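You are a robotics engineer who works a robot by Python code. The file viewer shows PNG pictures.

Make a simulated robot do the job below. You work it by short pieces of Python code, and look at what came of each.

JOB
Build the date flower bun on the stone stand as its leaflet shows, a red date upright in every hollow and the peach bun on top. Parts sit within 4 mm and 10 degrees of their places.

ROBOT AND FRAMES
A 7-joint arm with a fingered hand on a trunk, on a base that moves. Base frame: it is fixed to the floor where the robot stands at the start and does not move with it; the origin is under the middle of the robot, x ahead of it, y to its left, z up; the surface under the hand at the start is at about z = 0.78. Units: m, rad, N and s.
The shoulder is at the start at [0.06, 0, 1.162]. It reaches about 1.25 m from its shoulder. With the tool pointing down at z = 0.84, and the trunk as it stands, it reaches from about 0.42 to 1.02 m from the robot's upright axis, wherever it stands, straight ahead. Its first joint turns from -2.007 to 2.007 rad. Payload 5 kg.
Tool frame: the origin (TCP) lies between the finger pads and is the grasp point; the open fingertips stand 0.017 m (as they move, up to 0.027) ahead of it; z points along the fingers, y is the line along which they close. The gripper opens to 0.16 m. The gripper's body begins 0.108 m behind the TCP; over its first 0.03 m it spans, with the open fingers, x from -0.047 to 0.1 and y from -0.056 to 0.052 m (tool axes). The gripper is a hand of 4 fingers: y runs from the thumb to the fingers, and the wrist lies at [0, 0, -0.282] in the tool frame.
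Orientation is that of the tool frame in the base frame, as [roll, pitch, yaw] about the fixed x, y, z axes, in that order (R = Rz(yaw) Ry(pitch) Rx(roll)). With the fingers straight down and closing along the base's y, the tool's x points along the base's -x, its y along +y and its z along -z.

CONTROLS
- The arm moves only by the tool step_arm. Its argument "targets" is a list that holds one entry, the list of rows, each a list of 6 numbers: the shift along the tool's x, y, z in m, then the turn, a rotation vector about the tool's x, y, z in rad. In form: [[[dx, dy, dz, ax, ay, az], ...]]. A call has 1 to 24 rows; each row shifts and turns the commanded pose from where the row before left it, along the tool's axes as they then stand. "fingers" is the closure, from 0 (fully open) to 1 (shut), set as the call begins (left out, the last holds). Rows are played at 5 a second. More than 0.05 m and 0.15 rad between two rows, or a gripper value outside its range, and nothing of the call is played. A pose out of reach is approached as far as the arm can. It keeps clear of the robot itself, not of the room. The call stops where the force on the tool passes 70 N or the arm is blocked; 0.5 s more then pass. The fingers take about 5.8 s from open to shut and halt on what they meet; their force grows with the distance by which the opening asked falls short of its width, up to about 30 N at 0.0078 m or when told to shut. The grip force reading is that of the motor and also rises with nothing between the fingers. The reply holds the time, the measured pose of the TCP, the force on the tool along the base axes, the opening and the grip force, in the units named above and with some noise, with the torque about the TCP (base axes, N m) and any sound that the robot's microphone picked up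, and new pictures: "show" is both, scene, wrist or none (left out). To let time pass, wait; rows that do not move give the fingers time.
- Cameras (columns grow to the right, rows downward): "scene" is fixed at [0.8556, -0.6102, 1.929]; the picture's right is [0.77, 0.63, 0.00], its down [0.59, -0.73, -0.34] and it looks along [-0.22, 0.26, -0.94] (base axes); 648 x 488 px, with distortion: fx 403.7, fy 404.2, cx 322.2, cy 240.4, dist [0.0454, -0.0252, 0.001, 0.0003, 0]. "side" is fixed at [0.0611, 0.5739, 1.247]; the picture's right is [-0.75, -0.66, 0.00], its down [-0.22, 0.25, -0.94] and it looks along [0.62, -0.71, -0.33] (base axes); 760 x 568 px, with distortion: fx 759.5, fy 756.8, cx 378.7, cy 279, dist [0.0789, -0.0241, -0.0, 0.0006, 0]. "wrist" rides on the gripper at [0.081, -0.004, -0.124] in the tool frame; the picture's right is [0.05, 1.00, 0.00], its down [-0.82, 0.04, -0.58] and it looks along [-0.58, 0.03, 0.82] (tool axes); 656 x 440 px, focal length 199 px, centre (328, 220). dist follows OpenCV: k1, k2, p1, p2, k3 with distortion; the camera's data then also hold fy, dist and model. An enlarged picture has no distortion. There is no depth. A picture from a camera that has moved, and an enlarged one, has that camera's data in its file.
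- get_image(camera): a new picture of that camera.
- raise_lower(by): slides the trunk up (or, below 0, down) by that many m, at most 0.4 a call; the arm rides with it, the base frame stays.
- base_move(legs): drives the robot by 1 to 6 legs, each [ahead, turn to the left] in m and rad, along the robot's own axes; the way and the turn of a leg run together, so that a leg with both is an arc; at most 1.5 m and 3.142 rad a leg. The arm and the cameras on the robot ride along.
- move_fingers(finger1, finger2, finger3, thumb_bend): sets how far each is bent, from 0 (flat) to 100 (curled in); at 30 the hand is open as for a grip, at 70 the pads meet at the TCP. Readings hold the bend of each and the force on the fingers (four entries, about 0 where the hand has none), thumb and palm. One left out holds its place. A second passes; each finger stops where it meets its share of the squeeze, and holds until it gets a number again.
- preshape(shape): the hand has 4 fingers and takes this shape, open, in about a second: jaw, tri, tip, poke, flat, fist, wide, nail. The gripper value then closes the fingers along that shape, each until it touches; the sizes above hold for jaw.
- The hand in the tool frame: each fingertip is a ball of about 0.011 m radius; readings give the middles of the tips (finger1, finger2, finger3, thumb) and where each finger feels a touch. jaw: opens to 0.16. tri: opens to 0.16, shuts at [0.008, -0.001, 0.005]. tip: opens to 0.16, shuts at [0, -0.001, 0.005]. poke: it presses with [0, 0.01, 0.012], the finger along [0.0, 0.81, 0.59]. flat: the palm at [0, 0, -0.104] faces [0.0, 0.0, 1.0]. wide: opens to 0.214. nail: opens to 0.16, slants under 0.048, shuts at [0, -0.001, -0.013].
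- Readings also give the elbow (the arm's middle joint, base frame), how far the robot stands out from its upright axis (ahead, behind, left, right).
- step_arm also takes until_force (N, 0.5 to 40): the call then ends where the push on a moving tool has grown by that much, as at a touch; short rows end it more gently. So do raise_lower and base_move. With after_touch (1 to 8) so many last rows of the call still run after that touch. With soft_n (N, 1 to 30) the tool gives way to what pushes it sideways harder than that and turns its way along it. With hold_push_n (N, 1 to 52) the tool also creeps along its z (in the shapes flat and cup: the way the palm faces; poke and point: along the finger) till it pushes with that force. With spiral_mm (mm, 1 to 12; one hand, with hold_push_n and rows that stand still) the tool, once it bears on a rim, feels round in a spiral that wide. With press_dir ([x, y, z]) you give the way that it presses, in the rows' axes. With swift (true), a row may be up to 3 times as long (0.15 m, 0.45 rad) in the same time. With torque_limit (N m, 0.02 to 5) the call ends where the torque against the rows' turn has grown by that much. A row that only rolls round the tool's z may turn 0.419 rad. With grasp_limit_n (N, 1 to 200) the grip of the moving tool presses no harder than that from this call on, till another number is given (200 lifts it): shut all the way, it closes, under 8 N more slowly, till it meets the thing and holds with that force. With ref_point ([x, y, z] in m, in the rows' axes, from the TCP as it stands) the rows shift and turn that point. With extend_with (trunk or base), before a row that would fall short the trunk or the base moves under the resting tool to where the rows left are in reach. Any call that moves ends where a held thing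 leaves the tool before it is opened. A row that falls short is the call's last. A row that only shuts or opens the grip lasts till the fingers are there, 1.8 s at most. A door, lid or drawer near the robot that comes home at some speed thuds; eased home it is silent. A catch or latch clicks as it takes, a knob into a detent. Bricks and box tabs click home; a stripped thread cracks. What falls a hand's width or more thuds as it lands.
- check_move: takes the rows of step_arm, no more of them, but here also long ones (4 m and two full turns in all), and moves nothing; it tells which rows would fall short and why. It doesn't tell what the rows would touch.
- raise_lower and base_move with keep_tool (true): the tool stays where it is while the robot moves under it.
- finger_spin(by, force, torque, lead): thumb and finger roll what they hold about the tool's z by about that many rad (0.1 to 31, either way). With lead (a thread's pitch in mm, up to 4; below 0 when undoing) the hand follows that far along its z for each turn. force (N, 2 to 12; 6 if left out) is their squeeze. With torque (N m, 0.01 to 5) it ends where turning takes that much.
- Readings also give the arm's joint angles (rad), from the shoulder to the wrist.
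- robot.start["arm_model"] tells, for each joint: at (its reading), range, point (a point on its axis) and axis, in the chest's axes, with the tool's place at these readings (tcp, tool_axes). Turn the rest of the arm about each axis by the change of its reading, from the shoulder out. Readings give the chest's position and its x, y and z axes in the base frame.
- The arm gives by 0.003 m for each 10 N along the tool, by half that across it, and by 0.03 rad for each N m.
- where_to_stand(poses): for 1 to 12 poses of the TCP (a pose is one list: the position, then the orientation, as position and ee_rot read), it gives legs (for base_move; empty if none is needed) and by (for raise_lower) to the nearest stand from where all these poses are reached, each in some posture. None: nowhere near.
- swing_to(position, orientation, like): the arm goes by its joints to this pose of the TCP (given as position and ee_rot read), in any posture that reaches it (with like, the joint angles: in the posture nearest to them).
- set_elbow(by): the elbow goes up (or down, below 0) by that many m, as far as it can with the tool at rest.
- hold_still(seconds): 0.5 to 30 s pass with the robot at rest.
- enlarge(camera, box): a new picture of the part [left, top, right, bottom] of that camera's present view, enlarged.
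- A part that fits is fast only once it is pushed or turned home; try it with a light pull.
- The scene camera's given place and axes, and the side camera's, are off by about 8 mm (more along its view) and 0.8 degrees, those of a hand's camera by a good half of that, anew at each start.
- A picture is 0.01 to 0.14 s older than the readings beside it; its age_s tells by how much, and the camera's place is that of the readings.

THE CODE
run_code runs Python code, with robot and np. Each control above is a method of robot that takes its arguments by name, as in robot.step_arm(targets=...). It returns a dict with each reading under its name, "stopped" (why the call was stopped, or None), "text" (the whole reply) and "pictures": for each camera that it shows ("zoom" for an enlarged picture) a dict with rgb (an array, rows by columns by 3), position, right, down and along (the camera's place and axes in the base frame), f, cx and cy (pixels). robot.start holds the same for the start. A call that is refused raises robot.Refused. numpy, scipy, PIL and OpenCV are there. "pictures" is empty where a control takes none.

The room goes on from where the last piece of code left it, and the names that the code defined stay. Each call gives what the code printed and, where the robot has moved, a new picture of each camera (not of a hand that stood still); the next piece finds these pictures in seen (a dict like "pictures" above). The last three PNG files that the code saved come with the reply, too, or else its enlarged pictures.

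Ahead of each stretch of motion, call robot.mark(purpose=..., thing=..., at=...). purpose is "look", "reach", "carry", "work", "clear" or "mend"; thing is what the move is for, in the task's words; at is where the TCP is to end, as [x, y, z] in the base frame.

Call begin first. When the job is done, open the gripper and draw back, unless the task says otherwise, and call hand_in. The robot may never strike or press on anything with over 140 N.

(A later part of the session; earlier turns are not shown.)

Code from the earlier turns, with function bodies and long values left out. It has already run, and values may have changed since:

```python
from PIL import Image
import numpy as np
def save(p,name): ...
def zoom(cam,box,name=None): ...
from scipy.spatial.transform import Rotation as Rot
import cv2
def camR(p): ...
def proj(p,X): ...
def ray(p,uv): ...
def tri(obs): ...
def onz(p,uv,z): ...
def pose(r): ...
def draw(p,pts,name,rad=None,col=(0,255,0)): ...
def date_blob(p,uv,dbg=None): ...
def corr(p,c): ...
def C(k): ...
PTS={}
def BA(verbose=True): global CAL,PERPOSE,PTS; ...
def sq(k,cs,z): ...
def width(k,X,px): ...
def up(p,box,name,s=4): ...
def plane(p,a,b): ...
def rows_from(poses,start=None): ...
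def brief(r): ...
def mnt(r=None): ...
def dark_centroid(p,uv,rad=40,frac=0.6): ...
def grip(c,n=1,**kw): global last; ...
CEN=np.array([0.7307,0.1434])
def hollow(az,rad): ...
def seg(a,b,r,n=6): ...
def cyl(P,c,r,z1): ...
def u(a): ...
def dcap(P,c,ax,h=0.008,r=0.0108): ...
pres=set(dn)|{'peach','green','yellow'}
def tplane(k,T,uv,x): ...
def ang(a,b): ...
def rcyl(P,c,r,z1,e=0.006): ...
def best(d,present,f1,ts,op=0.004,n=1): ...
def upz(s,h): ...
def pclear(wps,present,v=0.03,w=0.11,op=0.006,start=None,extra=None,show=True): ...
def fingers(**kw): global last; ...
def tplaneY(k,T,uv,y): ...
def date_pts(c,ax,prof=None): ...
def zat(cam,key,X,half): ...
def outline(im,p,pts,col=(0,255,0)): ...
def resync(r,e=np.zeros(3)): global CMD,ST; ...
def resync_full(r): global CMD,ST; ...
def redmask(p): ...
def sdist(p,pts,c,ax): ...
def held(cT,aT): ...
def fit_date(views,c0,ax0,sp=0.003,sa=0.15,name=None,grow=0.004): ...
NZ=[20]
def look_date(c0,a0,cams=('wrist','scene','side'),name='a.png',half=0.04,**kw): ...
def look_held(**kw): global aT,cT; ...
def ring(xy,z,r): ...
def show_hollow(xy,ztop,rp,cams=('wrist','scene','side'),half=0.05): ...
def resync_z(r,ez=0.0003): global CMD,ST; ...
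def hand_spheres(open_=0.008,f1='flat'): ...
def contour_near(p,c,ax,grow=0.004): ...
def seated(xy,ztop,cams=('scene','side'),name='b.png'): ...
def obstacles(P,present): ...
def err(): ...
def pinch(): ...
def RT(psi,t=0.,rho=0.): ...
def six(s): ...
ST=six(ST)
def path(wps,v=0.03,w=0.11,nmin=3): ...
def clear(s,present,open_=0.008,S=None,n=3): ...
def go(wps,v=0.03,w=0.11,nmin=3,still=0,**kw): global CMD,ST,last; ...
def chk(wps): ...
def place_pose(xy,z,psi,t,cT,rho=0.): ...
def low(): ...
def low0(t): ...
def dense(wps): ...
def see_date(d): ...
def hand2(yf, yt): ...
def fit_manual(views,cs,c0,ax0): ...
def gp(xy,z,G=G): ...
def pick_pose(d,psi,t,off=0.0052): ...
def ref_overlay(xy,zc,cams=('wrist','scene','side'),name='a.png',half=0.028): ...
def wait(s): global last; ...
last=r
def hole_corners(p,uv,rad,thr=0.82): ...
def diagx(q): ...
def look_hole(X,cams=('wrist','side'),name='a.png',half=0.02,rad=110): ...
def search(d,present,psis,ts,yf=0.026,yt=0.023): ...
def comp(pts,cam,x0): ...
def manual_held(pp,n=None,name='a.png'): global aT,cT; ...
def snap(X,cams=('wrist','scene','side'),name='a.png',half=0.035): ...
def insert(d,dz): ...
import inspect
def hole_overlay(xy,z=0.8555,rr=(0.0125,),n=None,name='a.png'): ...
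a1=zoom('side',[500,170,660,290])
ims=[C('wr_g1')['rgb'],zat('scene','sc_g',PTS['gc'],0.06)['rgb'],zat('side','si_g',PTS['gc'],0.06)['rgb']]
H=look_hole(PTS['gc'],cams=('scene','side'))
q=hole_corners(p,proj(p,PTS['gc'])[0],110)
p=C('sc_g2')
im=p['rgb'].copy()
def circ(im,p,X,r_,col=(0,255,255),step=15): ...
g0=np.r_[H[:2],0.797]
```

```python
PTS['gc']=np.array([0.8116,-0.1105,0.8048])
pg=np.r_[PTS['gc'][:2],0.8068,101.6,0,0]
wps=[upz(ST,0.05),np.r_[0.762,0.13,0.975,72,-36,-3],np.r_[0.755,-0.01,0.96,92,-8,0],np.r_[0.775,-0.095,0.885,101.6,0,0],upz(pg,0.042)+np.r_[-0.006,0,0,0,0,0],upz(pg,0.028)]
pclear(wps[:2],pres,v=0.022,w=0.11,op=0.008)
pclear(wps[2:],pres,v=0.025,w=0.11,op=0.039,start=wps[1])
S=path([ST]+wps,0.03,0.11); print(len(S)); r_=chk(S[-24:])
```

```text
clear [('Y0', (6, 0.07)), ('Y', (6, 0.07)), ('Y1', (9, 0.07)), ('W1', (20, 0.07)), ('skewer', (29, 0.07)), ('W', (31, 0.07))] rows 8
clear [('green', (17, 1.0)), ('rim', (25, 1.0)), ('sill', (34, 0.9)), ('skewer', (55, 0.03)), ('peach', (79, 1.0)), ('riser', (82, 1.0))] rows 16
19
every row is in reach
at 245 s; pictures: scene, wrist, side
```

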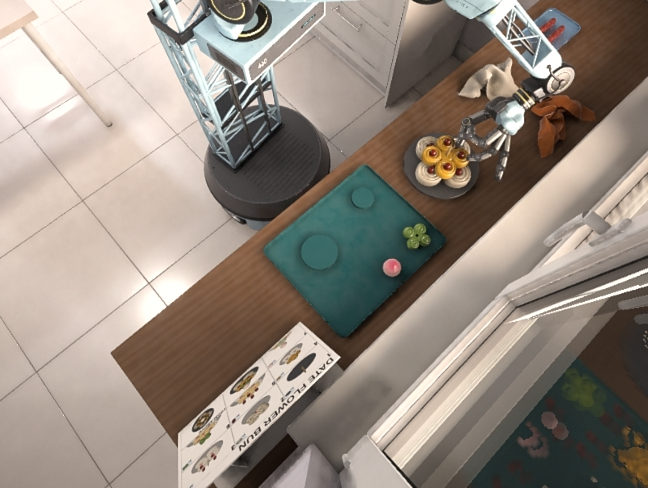

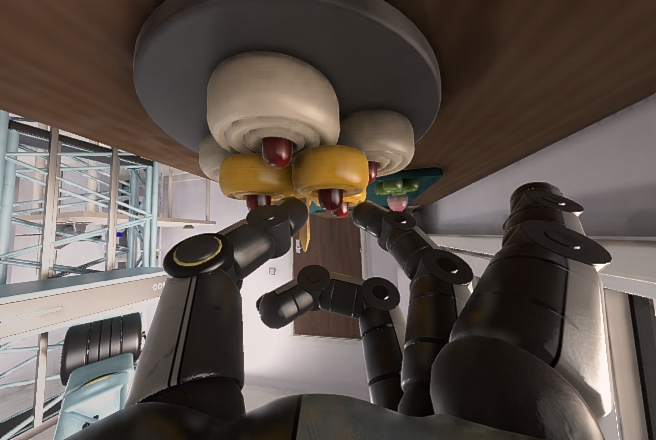

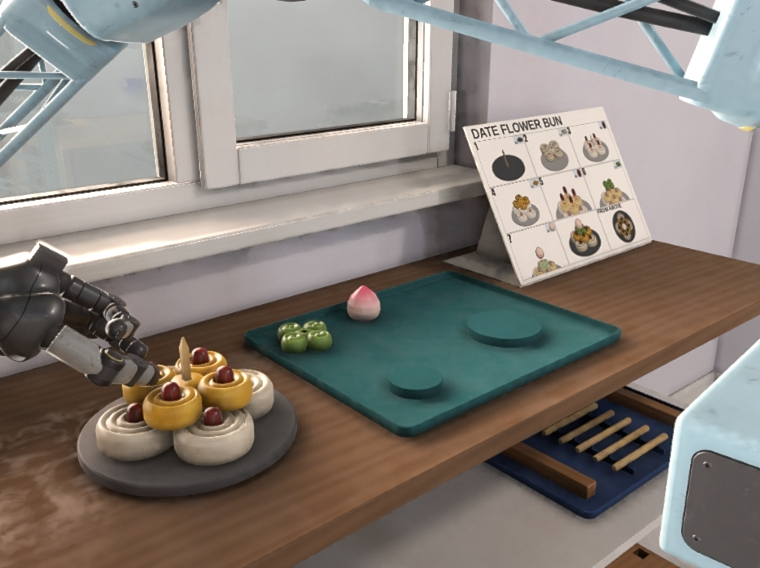

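```python
wps[-2]=upz(pg,0.048)+np.r_[-0.008,0,0,0,0,0]; wps[-1]=upz(pg,0.033)
r=go(wps[:2],v=0.022,w=0.11,grasp_limit_n=16)
if not r['stopped']:
    robot.mark(purpose='reach',thing='green layer',at=[float(x) for x in pg[:3]])
    r=fingers(finger2=46.8,thumb_bend=45.3)
    r=go(wps[2:],v=0.022,w=0.10)
    print(r['fingertips'],r['bend'])
    H=look_hole(PTS['gc'],cams=('wrist','side')); P,R=pose(last); print(R.T@(H-P))
```

```text
stop None t 247.0 pos [0.7613, 0.1285, 0.9768] err [-0.7 -1.5  1.8] rerr [-0.14  0.06 -0.21]
  F [-0.3, -0.1, 0.2] T [0.03, -0.01, -0.02] gap 0.1398 grip 0.1 ff [0.0, 0.0, 0.0, 0.0, 0.0, 0.0] q [-0.281, 0.871, 0.152, 1.37, -0.618, 1.382, 1.007]
stop None t 248.2 pos [0.7615, 0.1285, 0.9766] err [-0.5 -1.5  1.6] rerr [-0.18  0.12 -0.19]
  F [-0.2, -0.2, 0.5] T [0.0, -0.01, 0.02] gap 0.1745 grip 0.1 ff [0.0, 0.0, 0.0, 0.1, 0.0, 0.1] q [-0.281, 0.871, 0.152, 1.37, -0.618, 1.384, 1.007]
  tips [[0.0293, 0.1268, -0.0158], [0.0007, 0.0568, 0.0067], [-0.0293, -0.0253, -0.0537], [-0.0004, -0.0604, 0.0057]] [1.0, 47.0, 100.0, 47.0]
stop None t 252.1 pos [0.811, -0.1124, 0.8401] err [-0.6 -1.9  0.3] rerr [-0.16 -0.07 -0.19]
  F [0.3, 0.0, -0.5] T [-0.02, -0.03, 0.02] gap 0.1769 grip 0.1 ff [0.0, 0.1, 0.0, 0.1, 0.0, 0.0] q [0.428, 0.953, 0.433, 1.508, -0.504, 0.791, 0.002]
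[[0.0293, 0.1268, -0.0158], [0.0003, 0.0578, 0.0068], [-0.0293, -0.0253, -0.0537], [0.0, -0.0641, 0.0038]] [1.0, 46.0, 100.0, 46.0]
hole [ 0.8122 -0.11    0.8048] [np.float64(0.2), np.float64(0.2)]
  wr84 [8.7367 8.7894 8.7619 8.7214] [10.9412 10.9935 10.4965 10.8298] 10.815228836561332
  si84 [8.8144 8.6196 8.8496 8.6782] [12.6978 11.0931 13.0703 10.8728] 11.93350646155752
[0.0022 0.0016 0.0353]
at 252 s; pictures: scene, wrist, side, a.png
```

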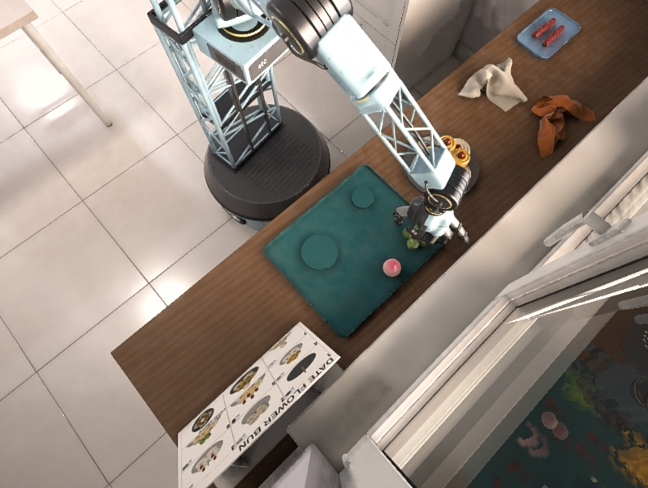

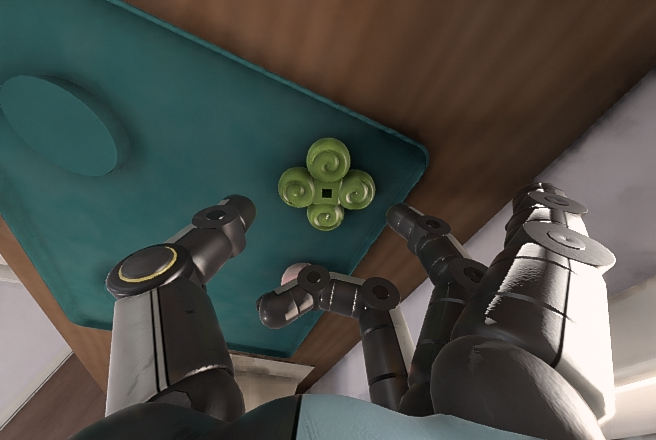

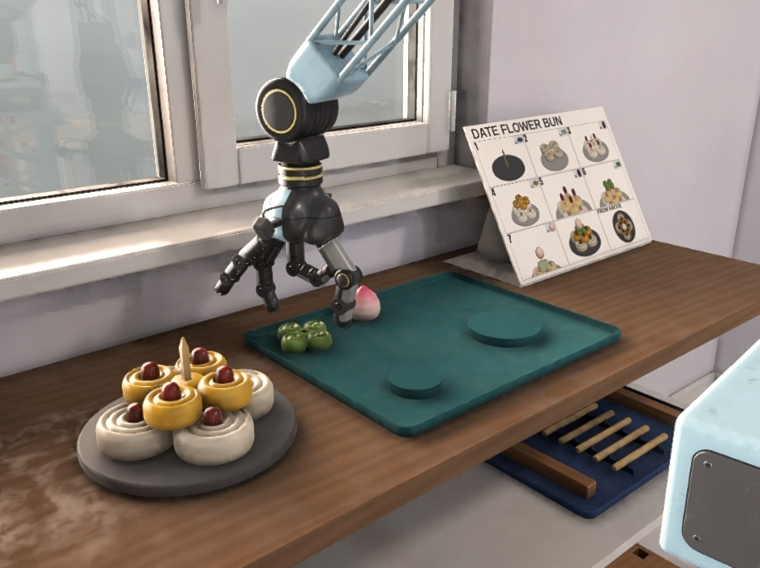

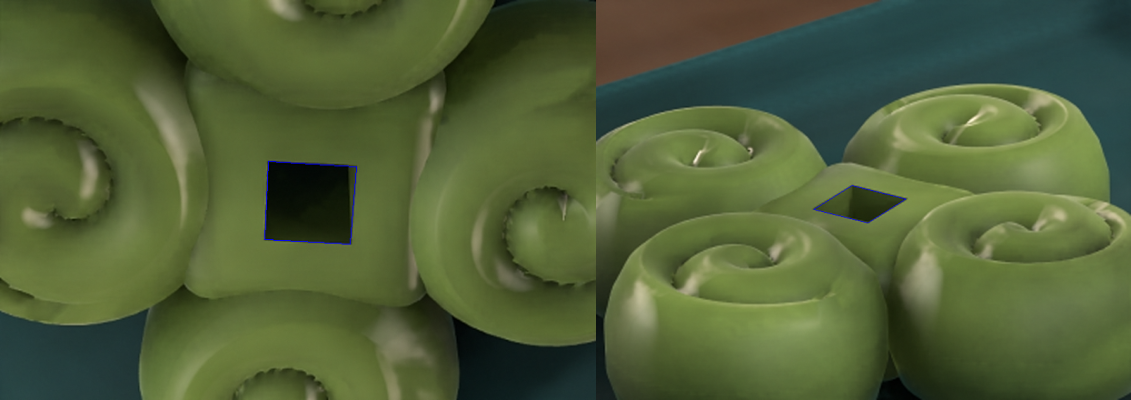

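```python
HG=H.copy()
pg[:3]+=0.0018*u(101.6)+0.0006*u(11.6); pg[2]=0.8062
r=go([upz(pg,0.022),pg],v=0.006,until_force=2.5)
if r['stopped']: resync_z(r,0.0)
P,R=pose(last); print(R.T@(HG-P), r['fingertips'],r.get('touch'))
snap(HG,half=0.075)
```

```text
stop None t 254.1 pos [0.8117, -0.1094, 0.8065] err [-0.1 -0.8  0.3] rerr [-0.16 -0.07 -0.19]
  F [0.6, 0.7, 0.1] T [0.03, 0.01, 0.01] gap 0.1769 grip 0.1 ff [0.0, 0.0, 0.0, 0.0, 0.0, 0.0] q [0.408, 0.998, 0.41, 1.499, -0.513, 0.75, 0.012]
[-0.0007  0.0003  0.0017] [[0.0293, 0.1268, -0.0158], [0.0003, 0.0578, 0.0068], [-0.0293, -0.0253, -0.0537], [0.0, -0.0641, 0.0038]] None
at 254 s; pictures: scene, wrist, side, a.png
```

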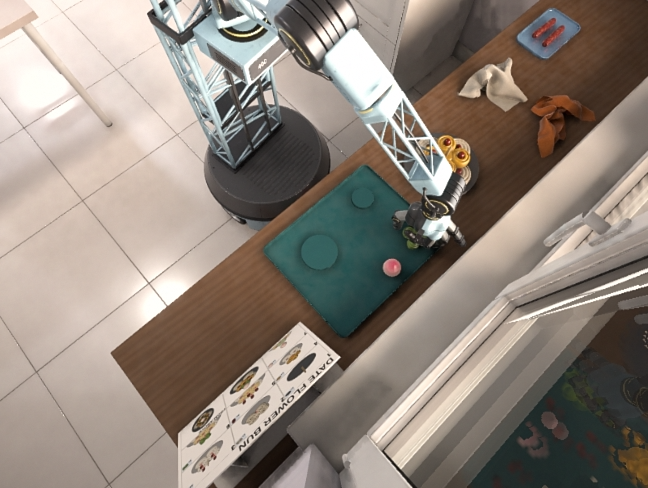

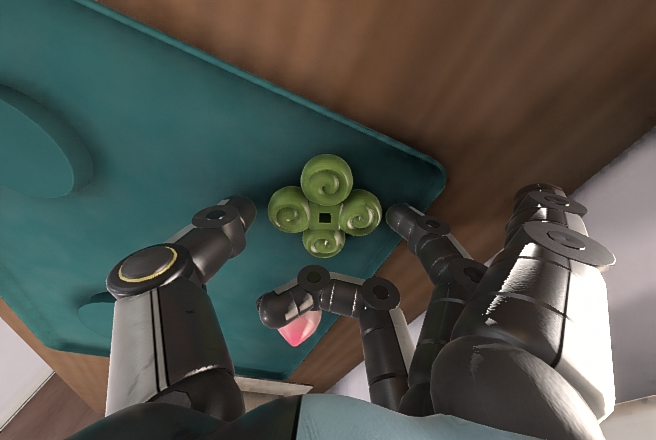

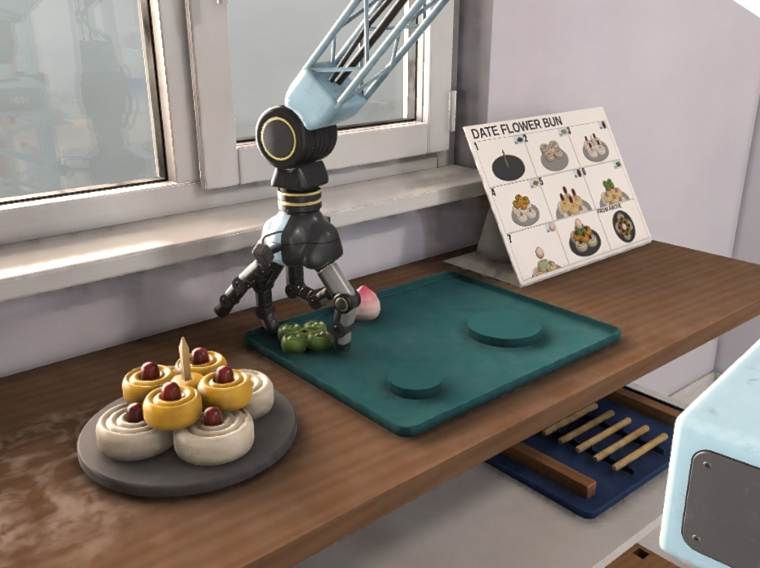

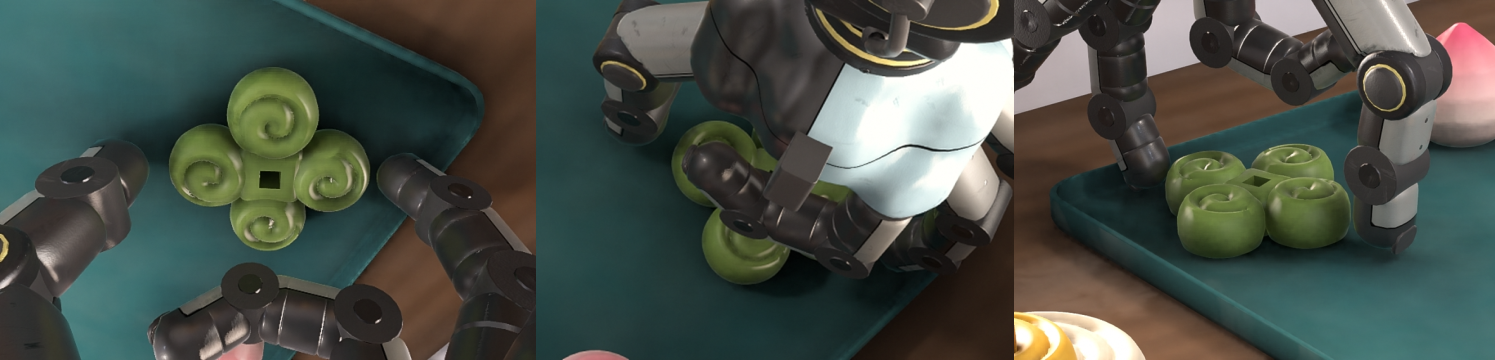

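```python
r=fingers(finger2=54,thumb_bend=55)
r=wait(0.6)
print(r['finger forces'])
H=look_hole(HG,cams=('wrist','side'),name='b.png'); P,R=pose(last); gT=R.T@(H-P); print(gT)
snap(HG,half=0.075)
```

```text
stop None t 255.2 pos [0.8109, -0.1099, 0.8071] err [-0.9 -1.3  0.9] rerr [-0.14 -0.18 -0.19]
  F [-0.4, 0.1, 0.5] T [0.0, -0.05, 0.05] gap 0.1594 grip 10.7 ff [0.0, 10.4, 0.1, 0.0, 11.2, 0.0] q [0.41, 0.997, 0.41, 1.501, -0.515, 0.749, 0.012]
  tips [[0.0293, 0.1268, -0.0158], [-0.0004, 0.0584, 0.0069], [-0.0293, -0.0253, -0.0537], [-0.001, -0.0443, 0.0044]] [1.0, 46.0, 100.0, 54.0]
stop None t 255.8 pos [0.8109, -0.1099, 0.8071] err [-0.9 -1.3  0.9] rerr [-0.14 -0.18 -0.19]
  F [-0.8, 0.2, 1.0] T [-0.01, -0.07, 0.01] gap 0.1588 grip 10.0 ff [0.1, 10.4, 0.0, 0.0, 11.5, 0.1] q [0.41, 0.997, 0.41, 1.501, -0.515, 0.749, 0.012]
  tips [[0.0293, 0.1268, -0.0158], [0.0, 0.0601, 0.007], [-0.0293, -0.0253, -0.0537], [-0.0002, -0.0436, 0.0037]] [1.0, 45.0, 100.0, 54.0] [None, [-0.0011, 0.0526, 0.0078], None, [-0.0008, -0.0341, 0.0054]]
[0.1, 10.4, 0.0, 0.0, 11.5, 0.1]
hole [ 0.8189 -0.1081  0.8059] [np.float64(0.27), np.float64(0.27)]
  wr86 [5.7639 8.5373 5.1064 8.8779] [10.7396 11.584  14.1768 15.8614] 13.090458394756988
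  si86 [6.1524 8.8191 8.2626 8.5832] [14.6168 27.1635 14.4258 13.3192] 17.381326914954
[0.0002 0.0082 0.0012]
at 256 s; pictures: scene, wrist, side, b.png, a.png
```

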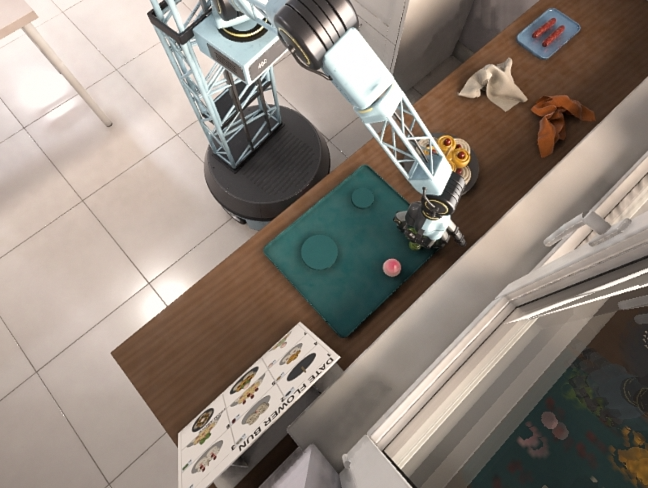

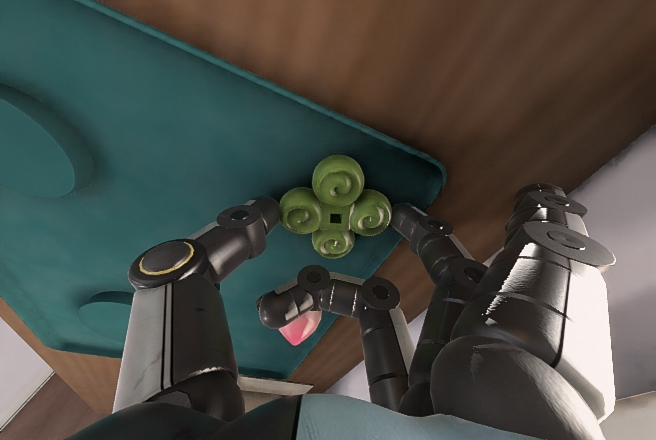

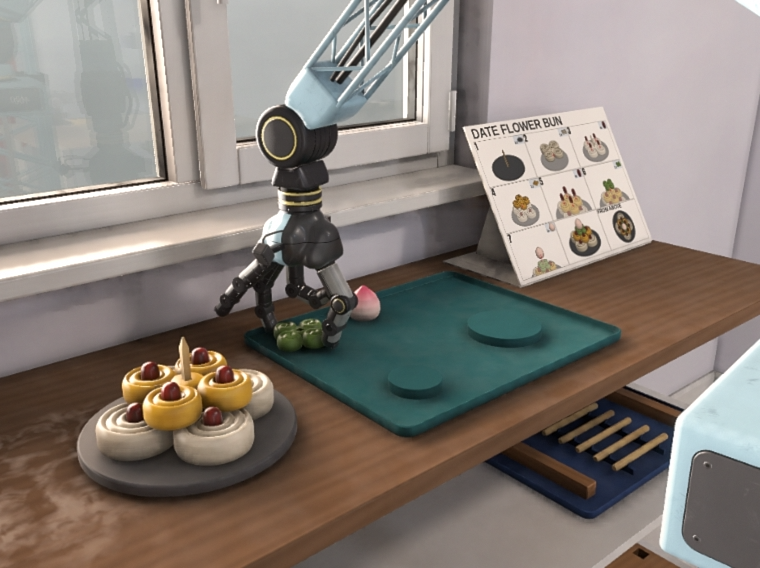

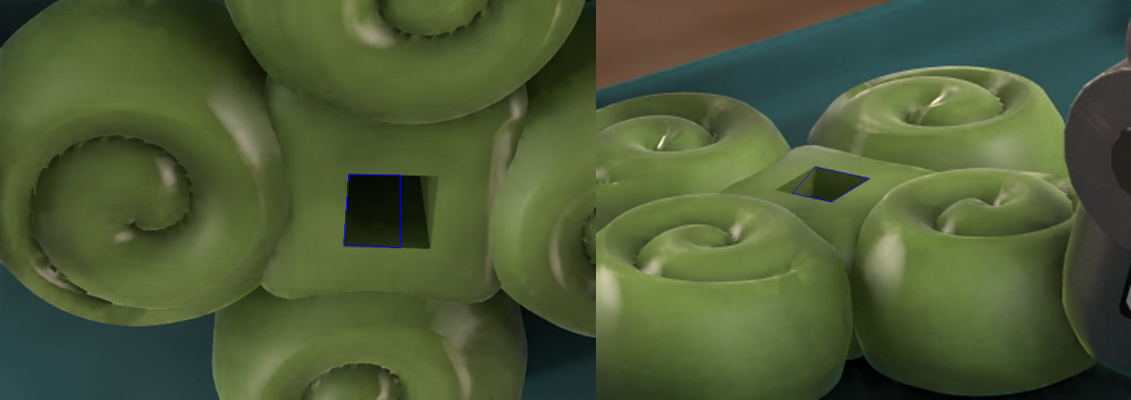

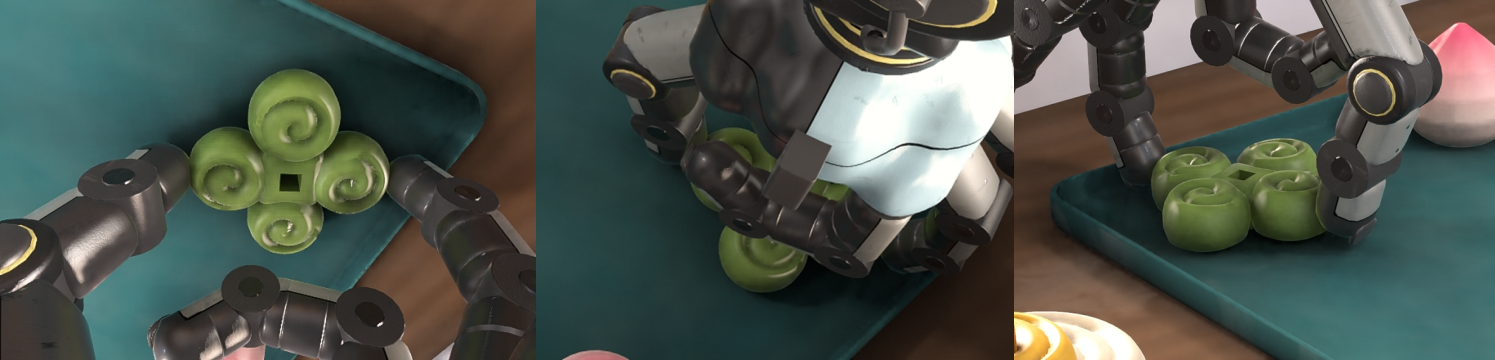

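```python
H=look_hole(np.array([0.8205,-0.1078,0.8055]),cams=('wrist','side'),name='b.png'); P,R=pose(last); gT=R.T@(H-P); print(gT)
pres.discard('green')
def gheld(gT): return np.array([np.r_[gT+[0.026*np.cos(a),0.026*np.sin(a),0.0085],0.018] for a in np.arange(4)*np.pi/2])
SK=np.array([0.7308,0.1432])
hg=place_pose(SK,0.9042+0.010+0.020,78.5,0,gT,0); print(hg)
wps=[upz(ST,0.028),np.r_[0.785,-0.10,0.885,100,0,0],np.r_[0.745,0.0,0.955,90,0,0],upz(hg,0.022)+np.r_[0,-0.012,0,0,0,0],hg]
m=pclear(wps,pres,v=0.025,w=0.10,op=0.035,extra=gheld(gT))
S=path([ST]+wps,0.025,0.10); print(len(S)); r_=chk(S[-24:])
```

```text
hole [ 0.8206 -0.1089  0.8053] [np.float64(0.7), np.float64(0.7)]
  wr88 [8.7244 8.7508 8.6196 8.6644] [11.9019 11.6676 11.3266 12.3612] 11.814306867760541
  si88 [8.6373 8.3481 8.6664 8.4023] [12.7787 13.2813 13.1383 13.0805] 13.069701120157534
[-0.0009  0.0097  0.0018]
[ 0.7215  0.146   0.936  78.5     0.      0.    ]
clear [('rim', (7, 0.03)), ('skewer', (11, 1.0)), ('sill', (31, 0.15)), ('Y3', (42, 1.0)), ('Y2', (42, 1.0)), ('Y0', (42, 1.0))] rows 18
18
every row is in reach
at 256 s; pictures: scene, wrist, side, b.png
```

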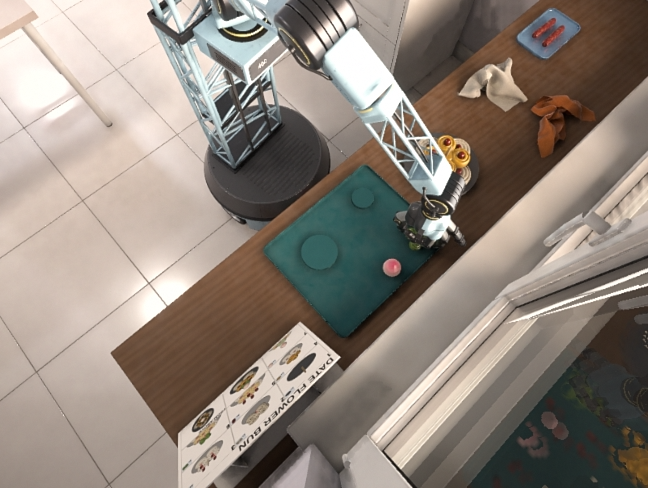

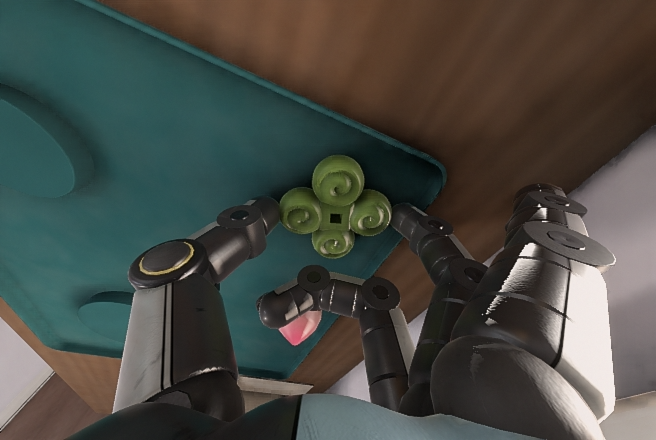

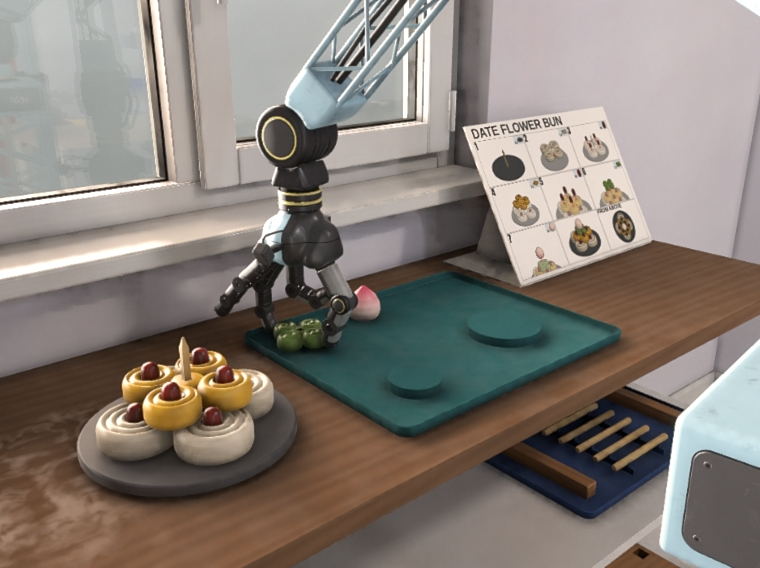

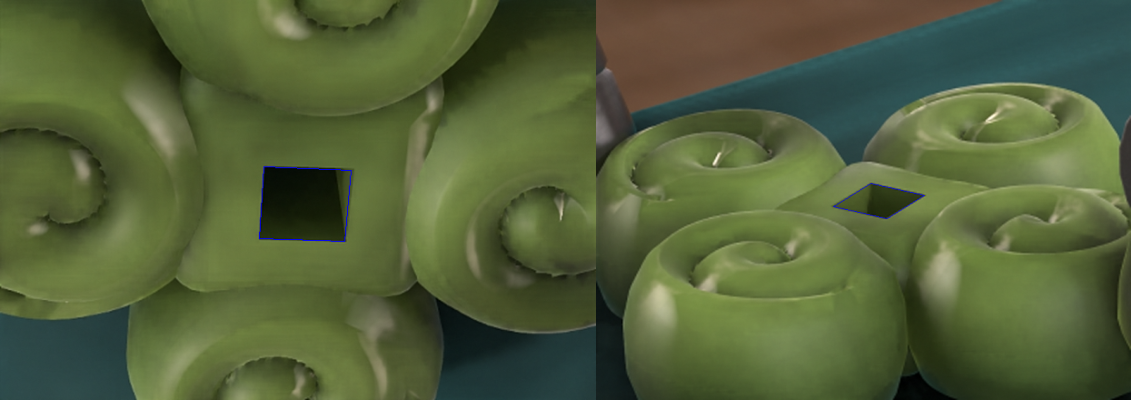

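```python
ref_g=zoom('wrist',[262,140,412,270])['rgb'].copy()
robot.mark(purpose='carry',thing='green layer',at=[float(hg[0]),float(hg[1]),0.878])
r=go(wps,v=0.022,w=0.09)
P,R=pose(last); print(r['fingertips'], P+R@gT)
H=look_hole(P+R@gT,cams=('wrist','side'),name='b.png'); print(R.T@(H-P))
now_g=zoom('wrist',[262,140,412,270])['rgb']; Image.fromarray(np.hstack([ref_g,now_g])).save('c.png')
snap(np.r_[SK,0.91],half=0.06)
```

```text
stop None t 260.2 pos [0.7205, 0.1456, 0.9363] err [-1.  -0.4  0.3] rerr [ 0.07 -0.22 -0.  ]
  F [0.1, -0.2, 0.6] T [0.02, 0.02, 0.01] gap 0.1575 grip 10.8 ff [0.0, 10.6, 0.1, 0.0, 10.8, 0.0] q [0.07, 0.684, 0.387, 1.765, -0.356, 0.757, 0.7]
[[0.0293, 0.1268, -0.0158], [-0.0001, 0.0609, 0.0076], [-0.0293, -0.0253, -0.0537], [0.0002, -0.0434, 0.0043]] [0.7298 0.1428 0.9345]
hole [0.7307 0.141  0.9341] [np.float64(0.1), np.float64(0.1)]
  wr89 [8.7139 8.6988 8.778  8.8356] [-11.2541 -11.2184 -10.3619 -11.6274] -11.115442564872513
  si89 [7.7224 7.6887 8.5582 7.6432] [-11.4406 -10.3633 -11.9459 -16.6266] -12.594109502976274
[-0.0025  0.0109  0.0023]
at 260 s; pictures: scene, wrist, side, b.png, c.png, a.png
```

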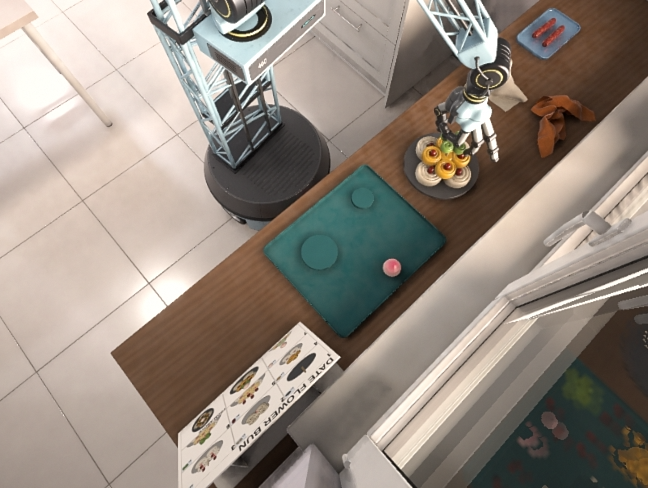

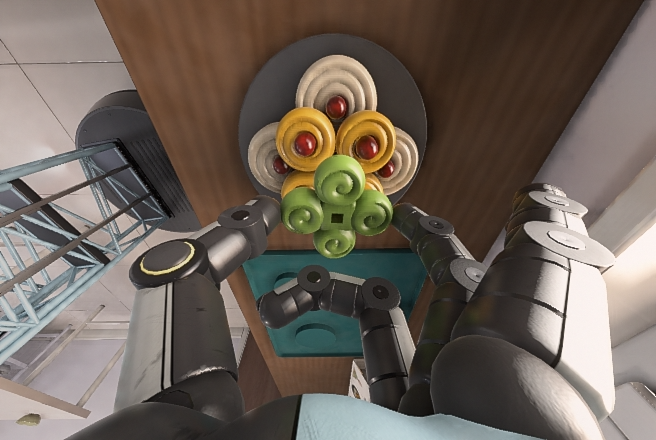

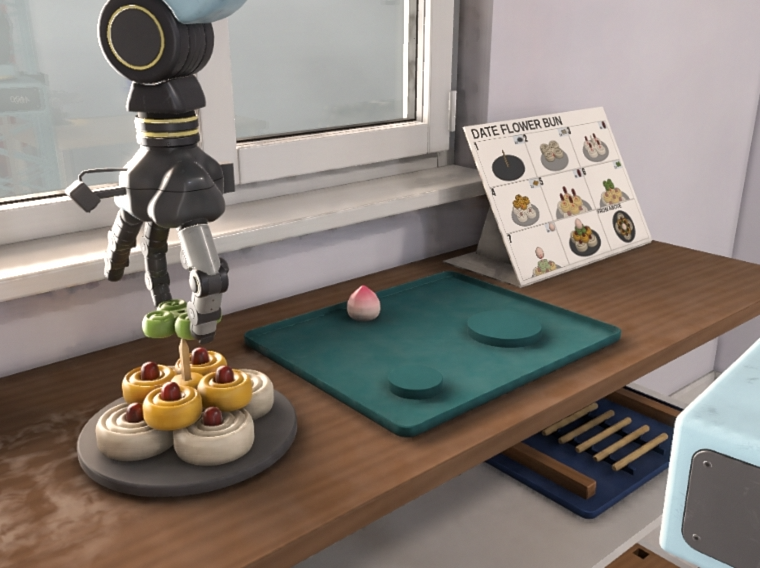

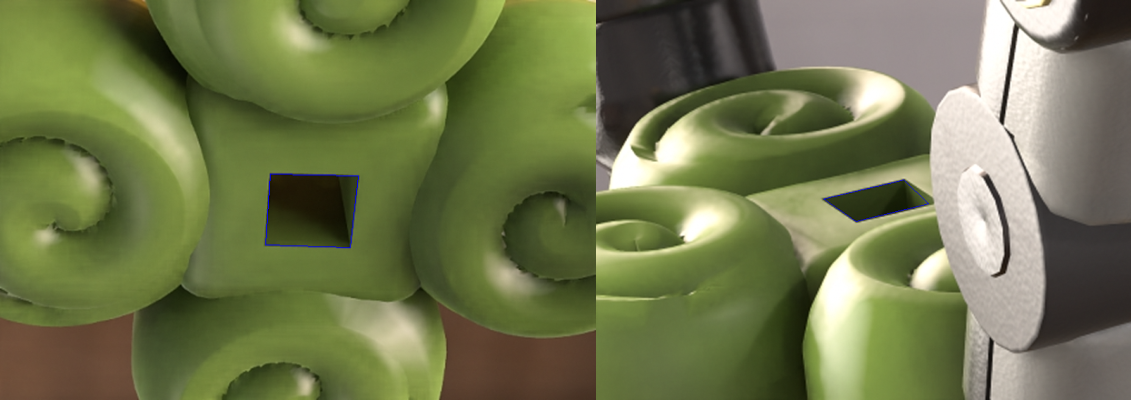

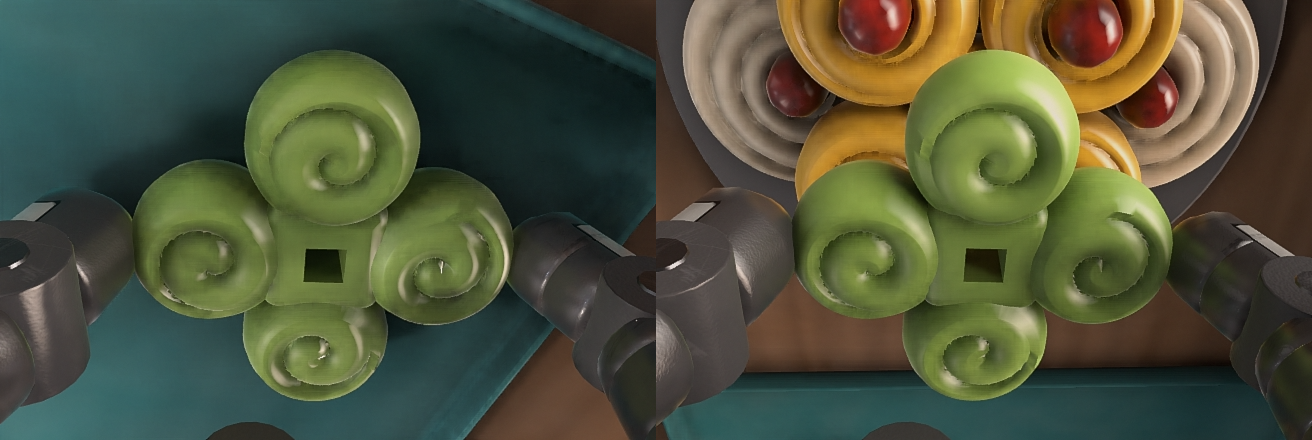

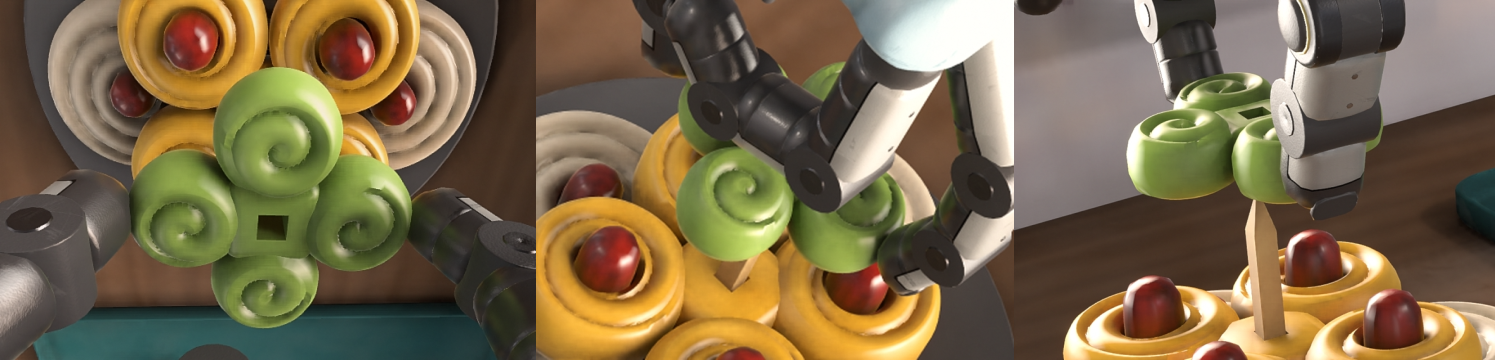

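```python
from scipy.optimize import least_squares
def fit_sq(keys,H0,yaw0,a=0.00875):
    obs=[]
    for k in keys:
        p=C(k); obs.append((p,hole_corners(p,proj(p,H0)[0],110)))
    K=np.array([[1,1,0],[-1,1,0],[-1,-1,0],[1,-1,0]])*a/2
    def f(x):
        W=x[:3]+K@Rot.from_euler('zxy',x[3:],degrees=True).as_matrix().T; res=[]
        for p,q in obs:
            uv=proj(p,W)
            for c_ in uv: j=np.argmin(np.linalg.norm(q-c_,axis=1)); res+=list(c_-q[j])
        return np.array(res)
    s=least_squares(f,np.r_[H0,yaw0,0,0],x_scale=[.001]*3+[1]*3,loss='soft_l1'); n=Rot.from_euler('zxy',s.x[3:],degrees=True).as_matrix()[:,2]
    print(s.x,'normal',n,'res',np.abs(s.fun).max().round(1)); return s.x[:3],n
fit_sq(['wr84','si84'],HG,11.5); fit_sq(['wr88','si88'],np.array([0.8206,-0.1089,0.8053]),12)
Ht,n=fit_sq(['wr89','si89'],H,-11); print('bottom',Ht-0.02*n)
p=zat('side','si_t',PTS['tip'],0.02); p=C('si_t'); im=p['rgb'].copy()
for X,col in ((PTS['tip'],(0,0,255)),(Ht-0.02*n,(255,0,0))):
    q=np.ravel(proj(p,X)); cv2.circle(im,(int(q[0]),int(q[1])),4,col,-1)
Image.fromarray(im).save('a.png')
```

```text
[ 0.8122 -0.1099  0.8049 10.8571 -0.5729  0.0182] normal [0.0003 0.01   0.9999] res 4.6
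[ 0.8207 -0.108   0.8059 11.6539 -0.127   0.9883] normal [0.0172 0.0022 0.9998] res 16.8
[  0.7307   0.141    0.9342 -12.0441   0.9153   2.0903] normal [ 0.0365 -0.016   0.9992] res 7.2
bottom [0.73   0.1413 0.9142]
at 260 s; pictures: a.png
```

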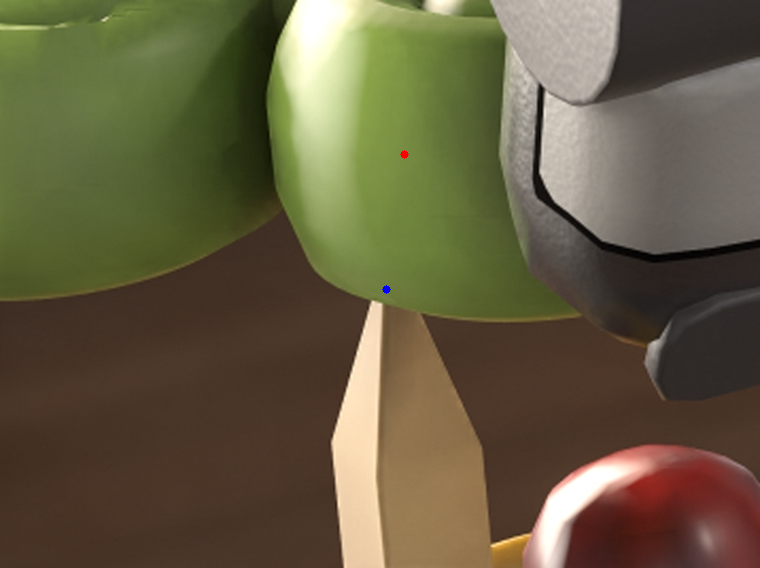

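```python
P,R=pose(last); gT=R.T@(Ht-P); nT=R.T@n; gB=gT-0.015*nT
e_=err()
s=place_pose(SK,0.912,79.4,0,gB,-1.7); s[:2]-=0.7*e_[:2]
print(RT(*s[3:])@nT, s, ST)
seat=s.copy(); seat[2]=s[2]-(0.912-0.005-0.851)
print(clear(upz(seat,0.005),pres,S=hand2(0.061,0.0435),n=5))
r=go([s,upz(s,-0.02),seat],v=0.005,until_force=3.5)
if r['stopped']: resync_z(r,0.0005)
P,R=pose(last); print(r['fingertips'],'hole top',P+R@gT)
snap(np.r_[SK,0.875],half=0.06)
```

```text
[ 0.0115 -0.0086  0.9999] [ 0.7214  0.1478  0.9288 79.4     0.     -1.7   ] [ 0.7215  0.146   0.936  78.5     0.      0.    ]
[('Y', 6), ('skewer', 12), ('Y1', 13), ('Y0', 15), ('W2', 17)]
stop stopped in row 15: the force on the tool changed by as much as was asked; the commanded pose now lies on the row's line, as far along as the tool got t 263.8 pos [0.7209, 0.1471, 0.8776] err [-0.5 -0.7  4.8] rerr [-0.1  -0.21  0.01]
  F [-0.7, -0.2, 1.5] T [0.0, -0.1, -0.03] gap 0.1576 grip 10.7 ff [0.1, 10.4, 0.0, 0.0, 11.6, 0.0] q [0.021, 0.754, 0.328, 1.787, -0.407, 0.637, 0.735]
[[0.0293, 0.1268, -0.0158], [-0.0001, 0.0609, 0.0076], [-0.0293, -0.0253, -0.0537], [0.0002, -0.0434, 0.0043]] hole top [0.7312 0.1427 0.8758]
at 264 s; pictures: scene, wrist, side, a.png
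```

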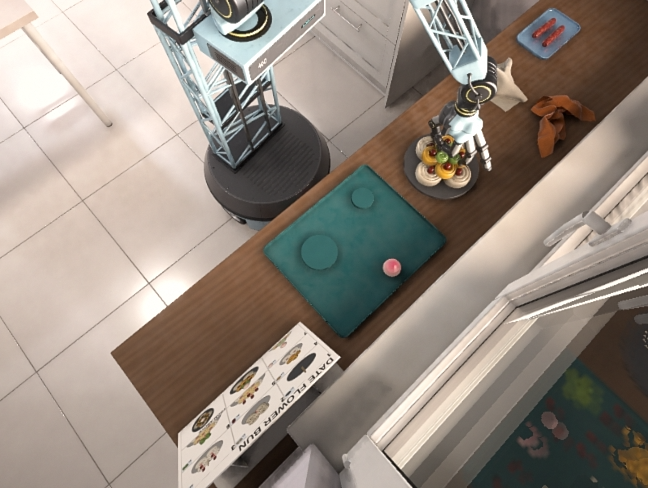

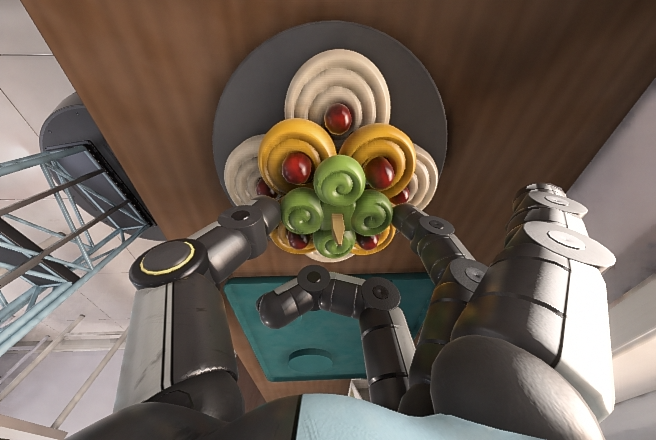

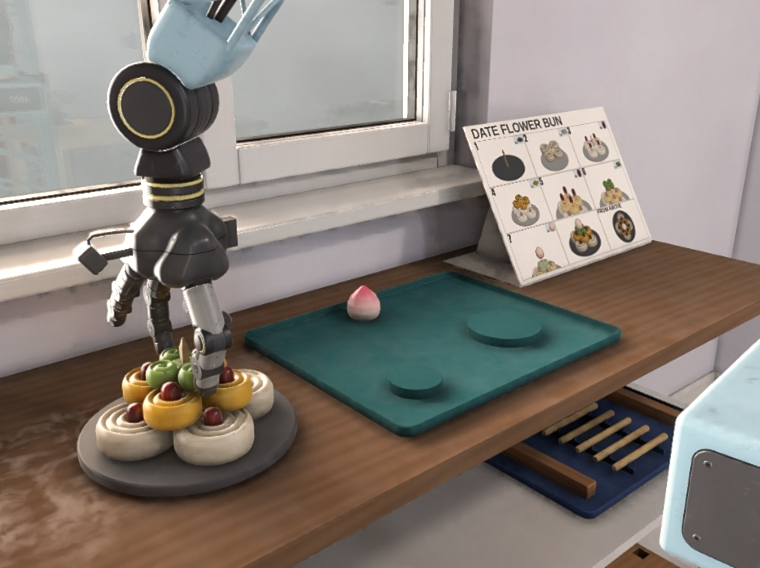

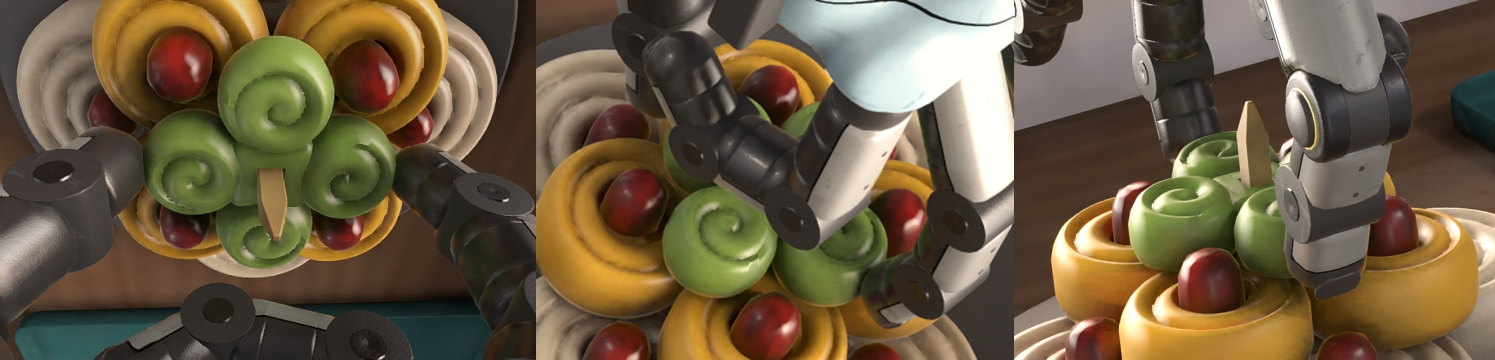

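```python
robot.mark(purpose='clear',thing='green layer',at=[float(x) for x in upz(ST,0.06)[:3]])
r=fingers(finger2=42.5,thumb_bend=49.5)
snap(np.r_[SK,0.875],half=0.06,name='b.png')
snap(PTS['pt']-[0,0,0.025],cams=('scene','side'),half=0.045,name='a.png'); nP=NZ[0]
```

```text
stop None t 264.8 pos [0.721, 0.1472, 0.8773] err [-0.4 -0.6  0.2] rerr [-0.11  0.03 -0.16]
  F [0.5, 0.4, -0.7] T [0.0, 0.01, -0.04] gap 0.17 grip 0.0 ff [0.1, 0.0, 0.0, 0.1, 0.1, 0.0] q [0.021, 0.756, 0.33, 1.785, -0.405, 0.639, 0.733]
  tips [[0.0293, 0.1268, -0.0158], [-0.0004, 0.067, 0.0064], [-0.0293, -0.0253, -0.0537], [0.0006, -0.056, 0.0036]] [1.0, 42.0, 100.0, 48.0]
at 265 s; pictures: scene, wrist, side, b.png, a.png
```

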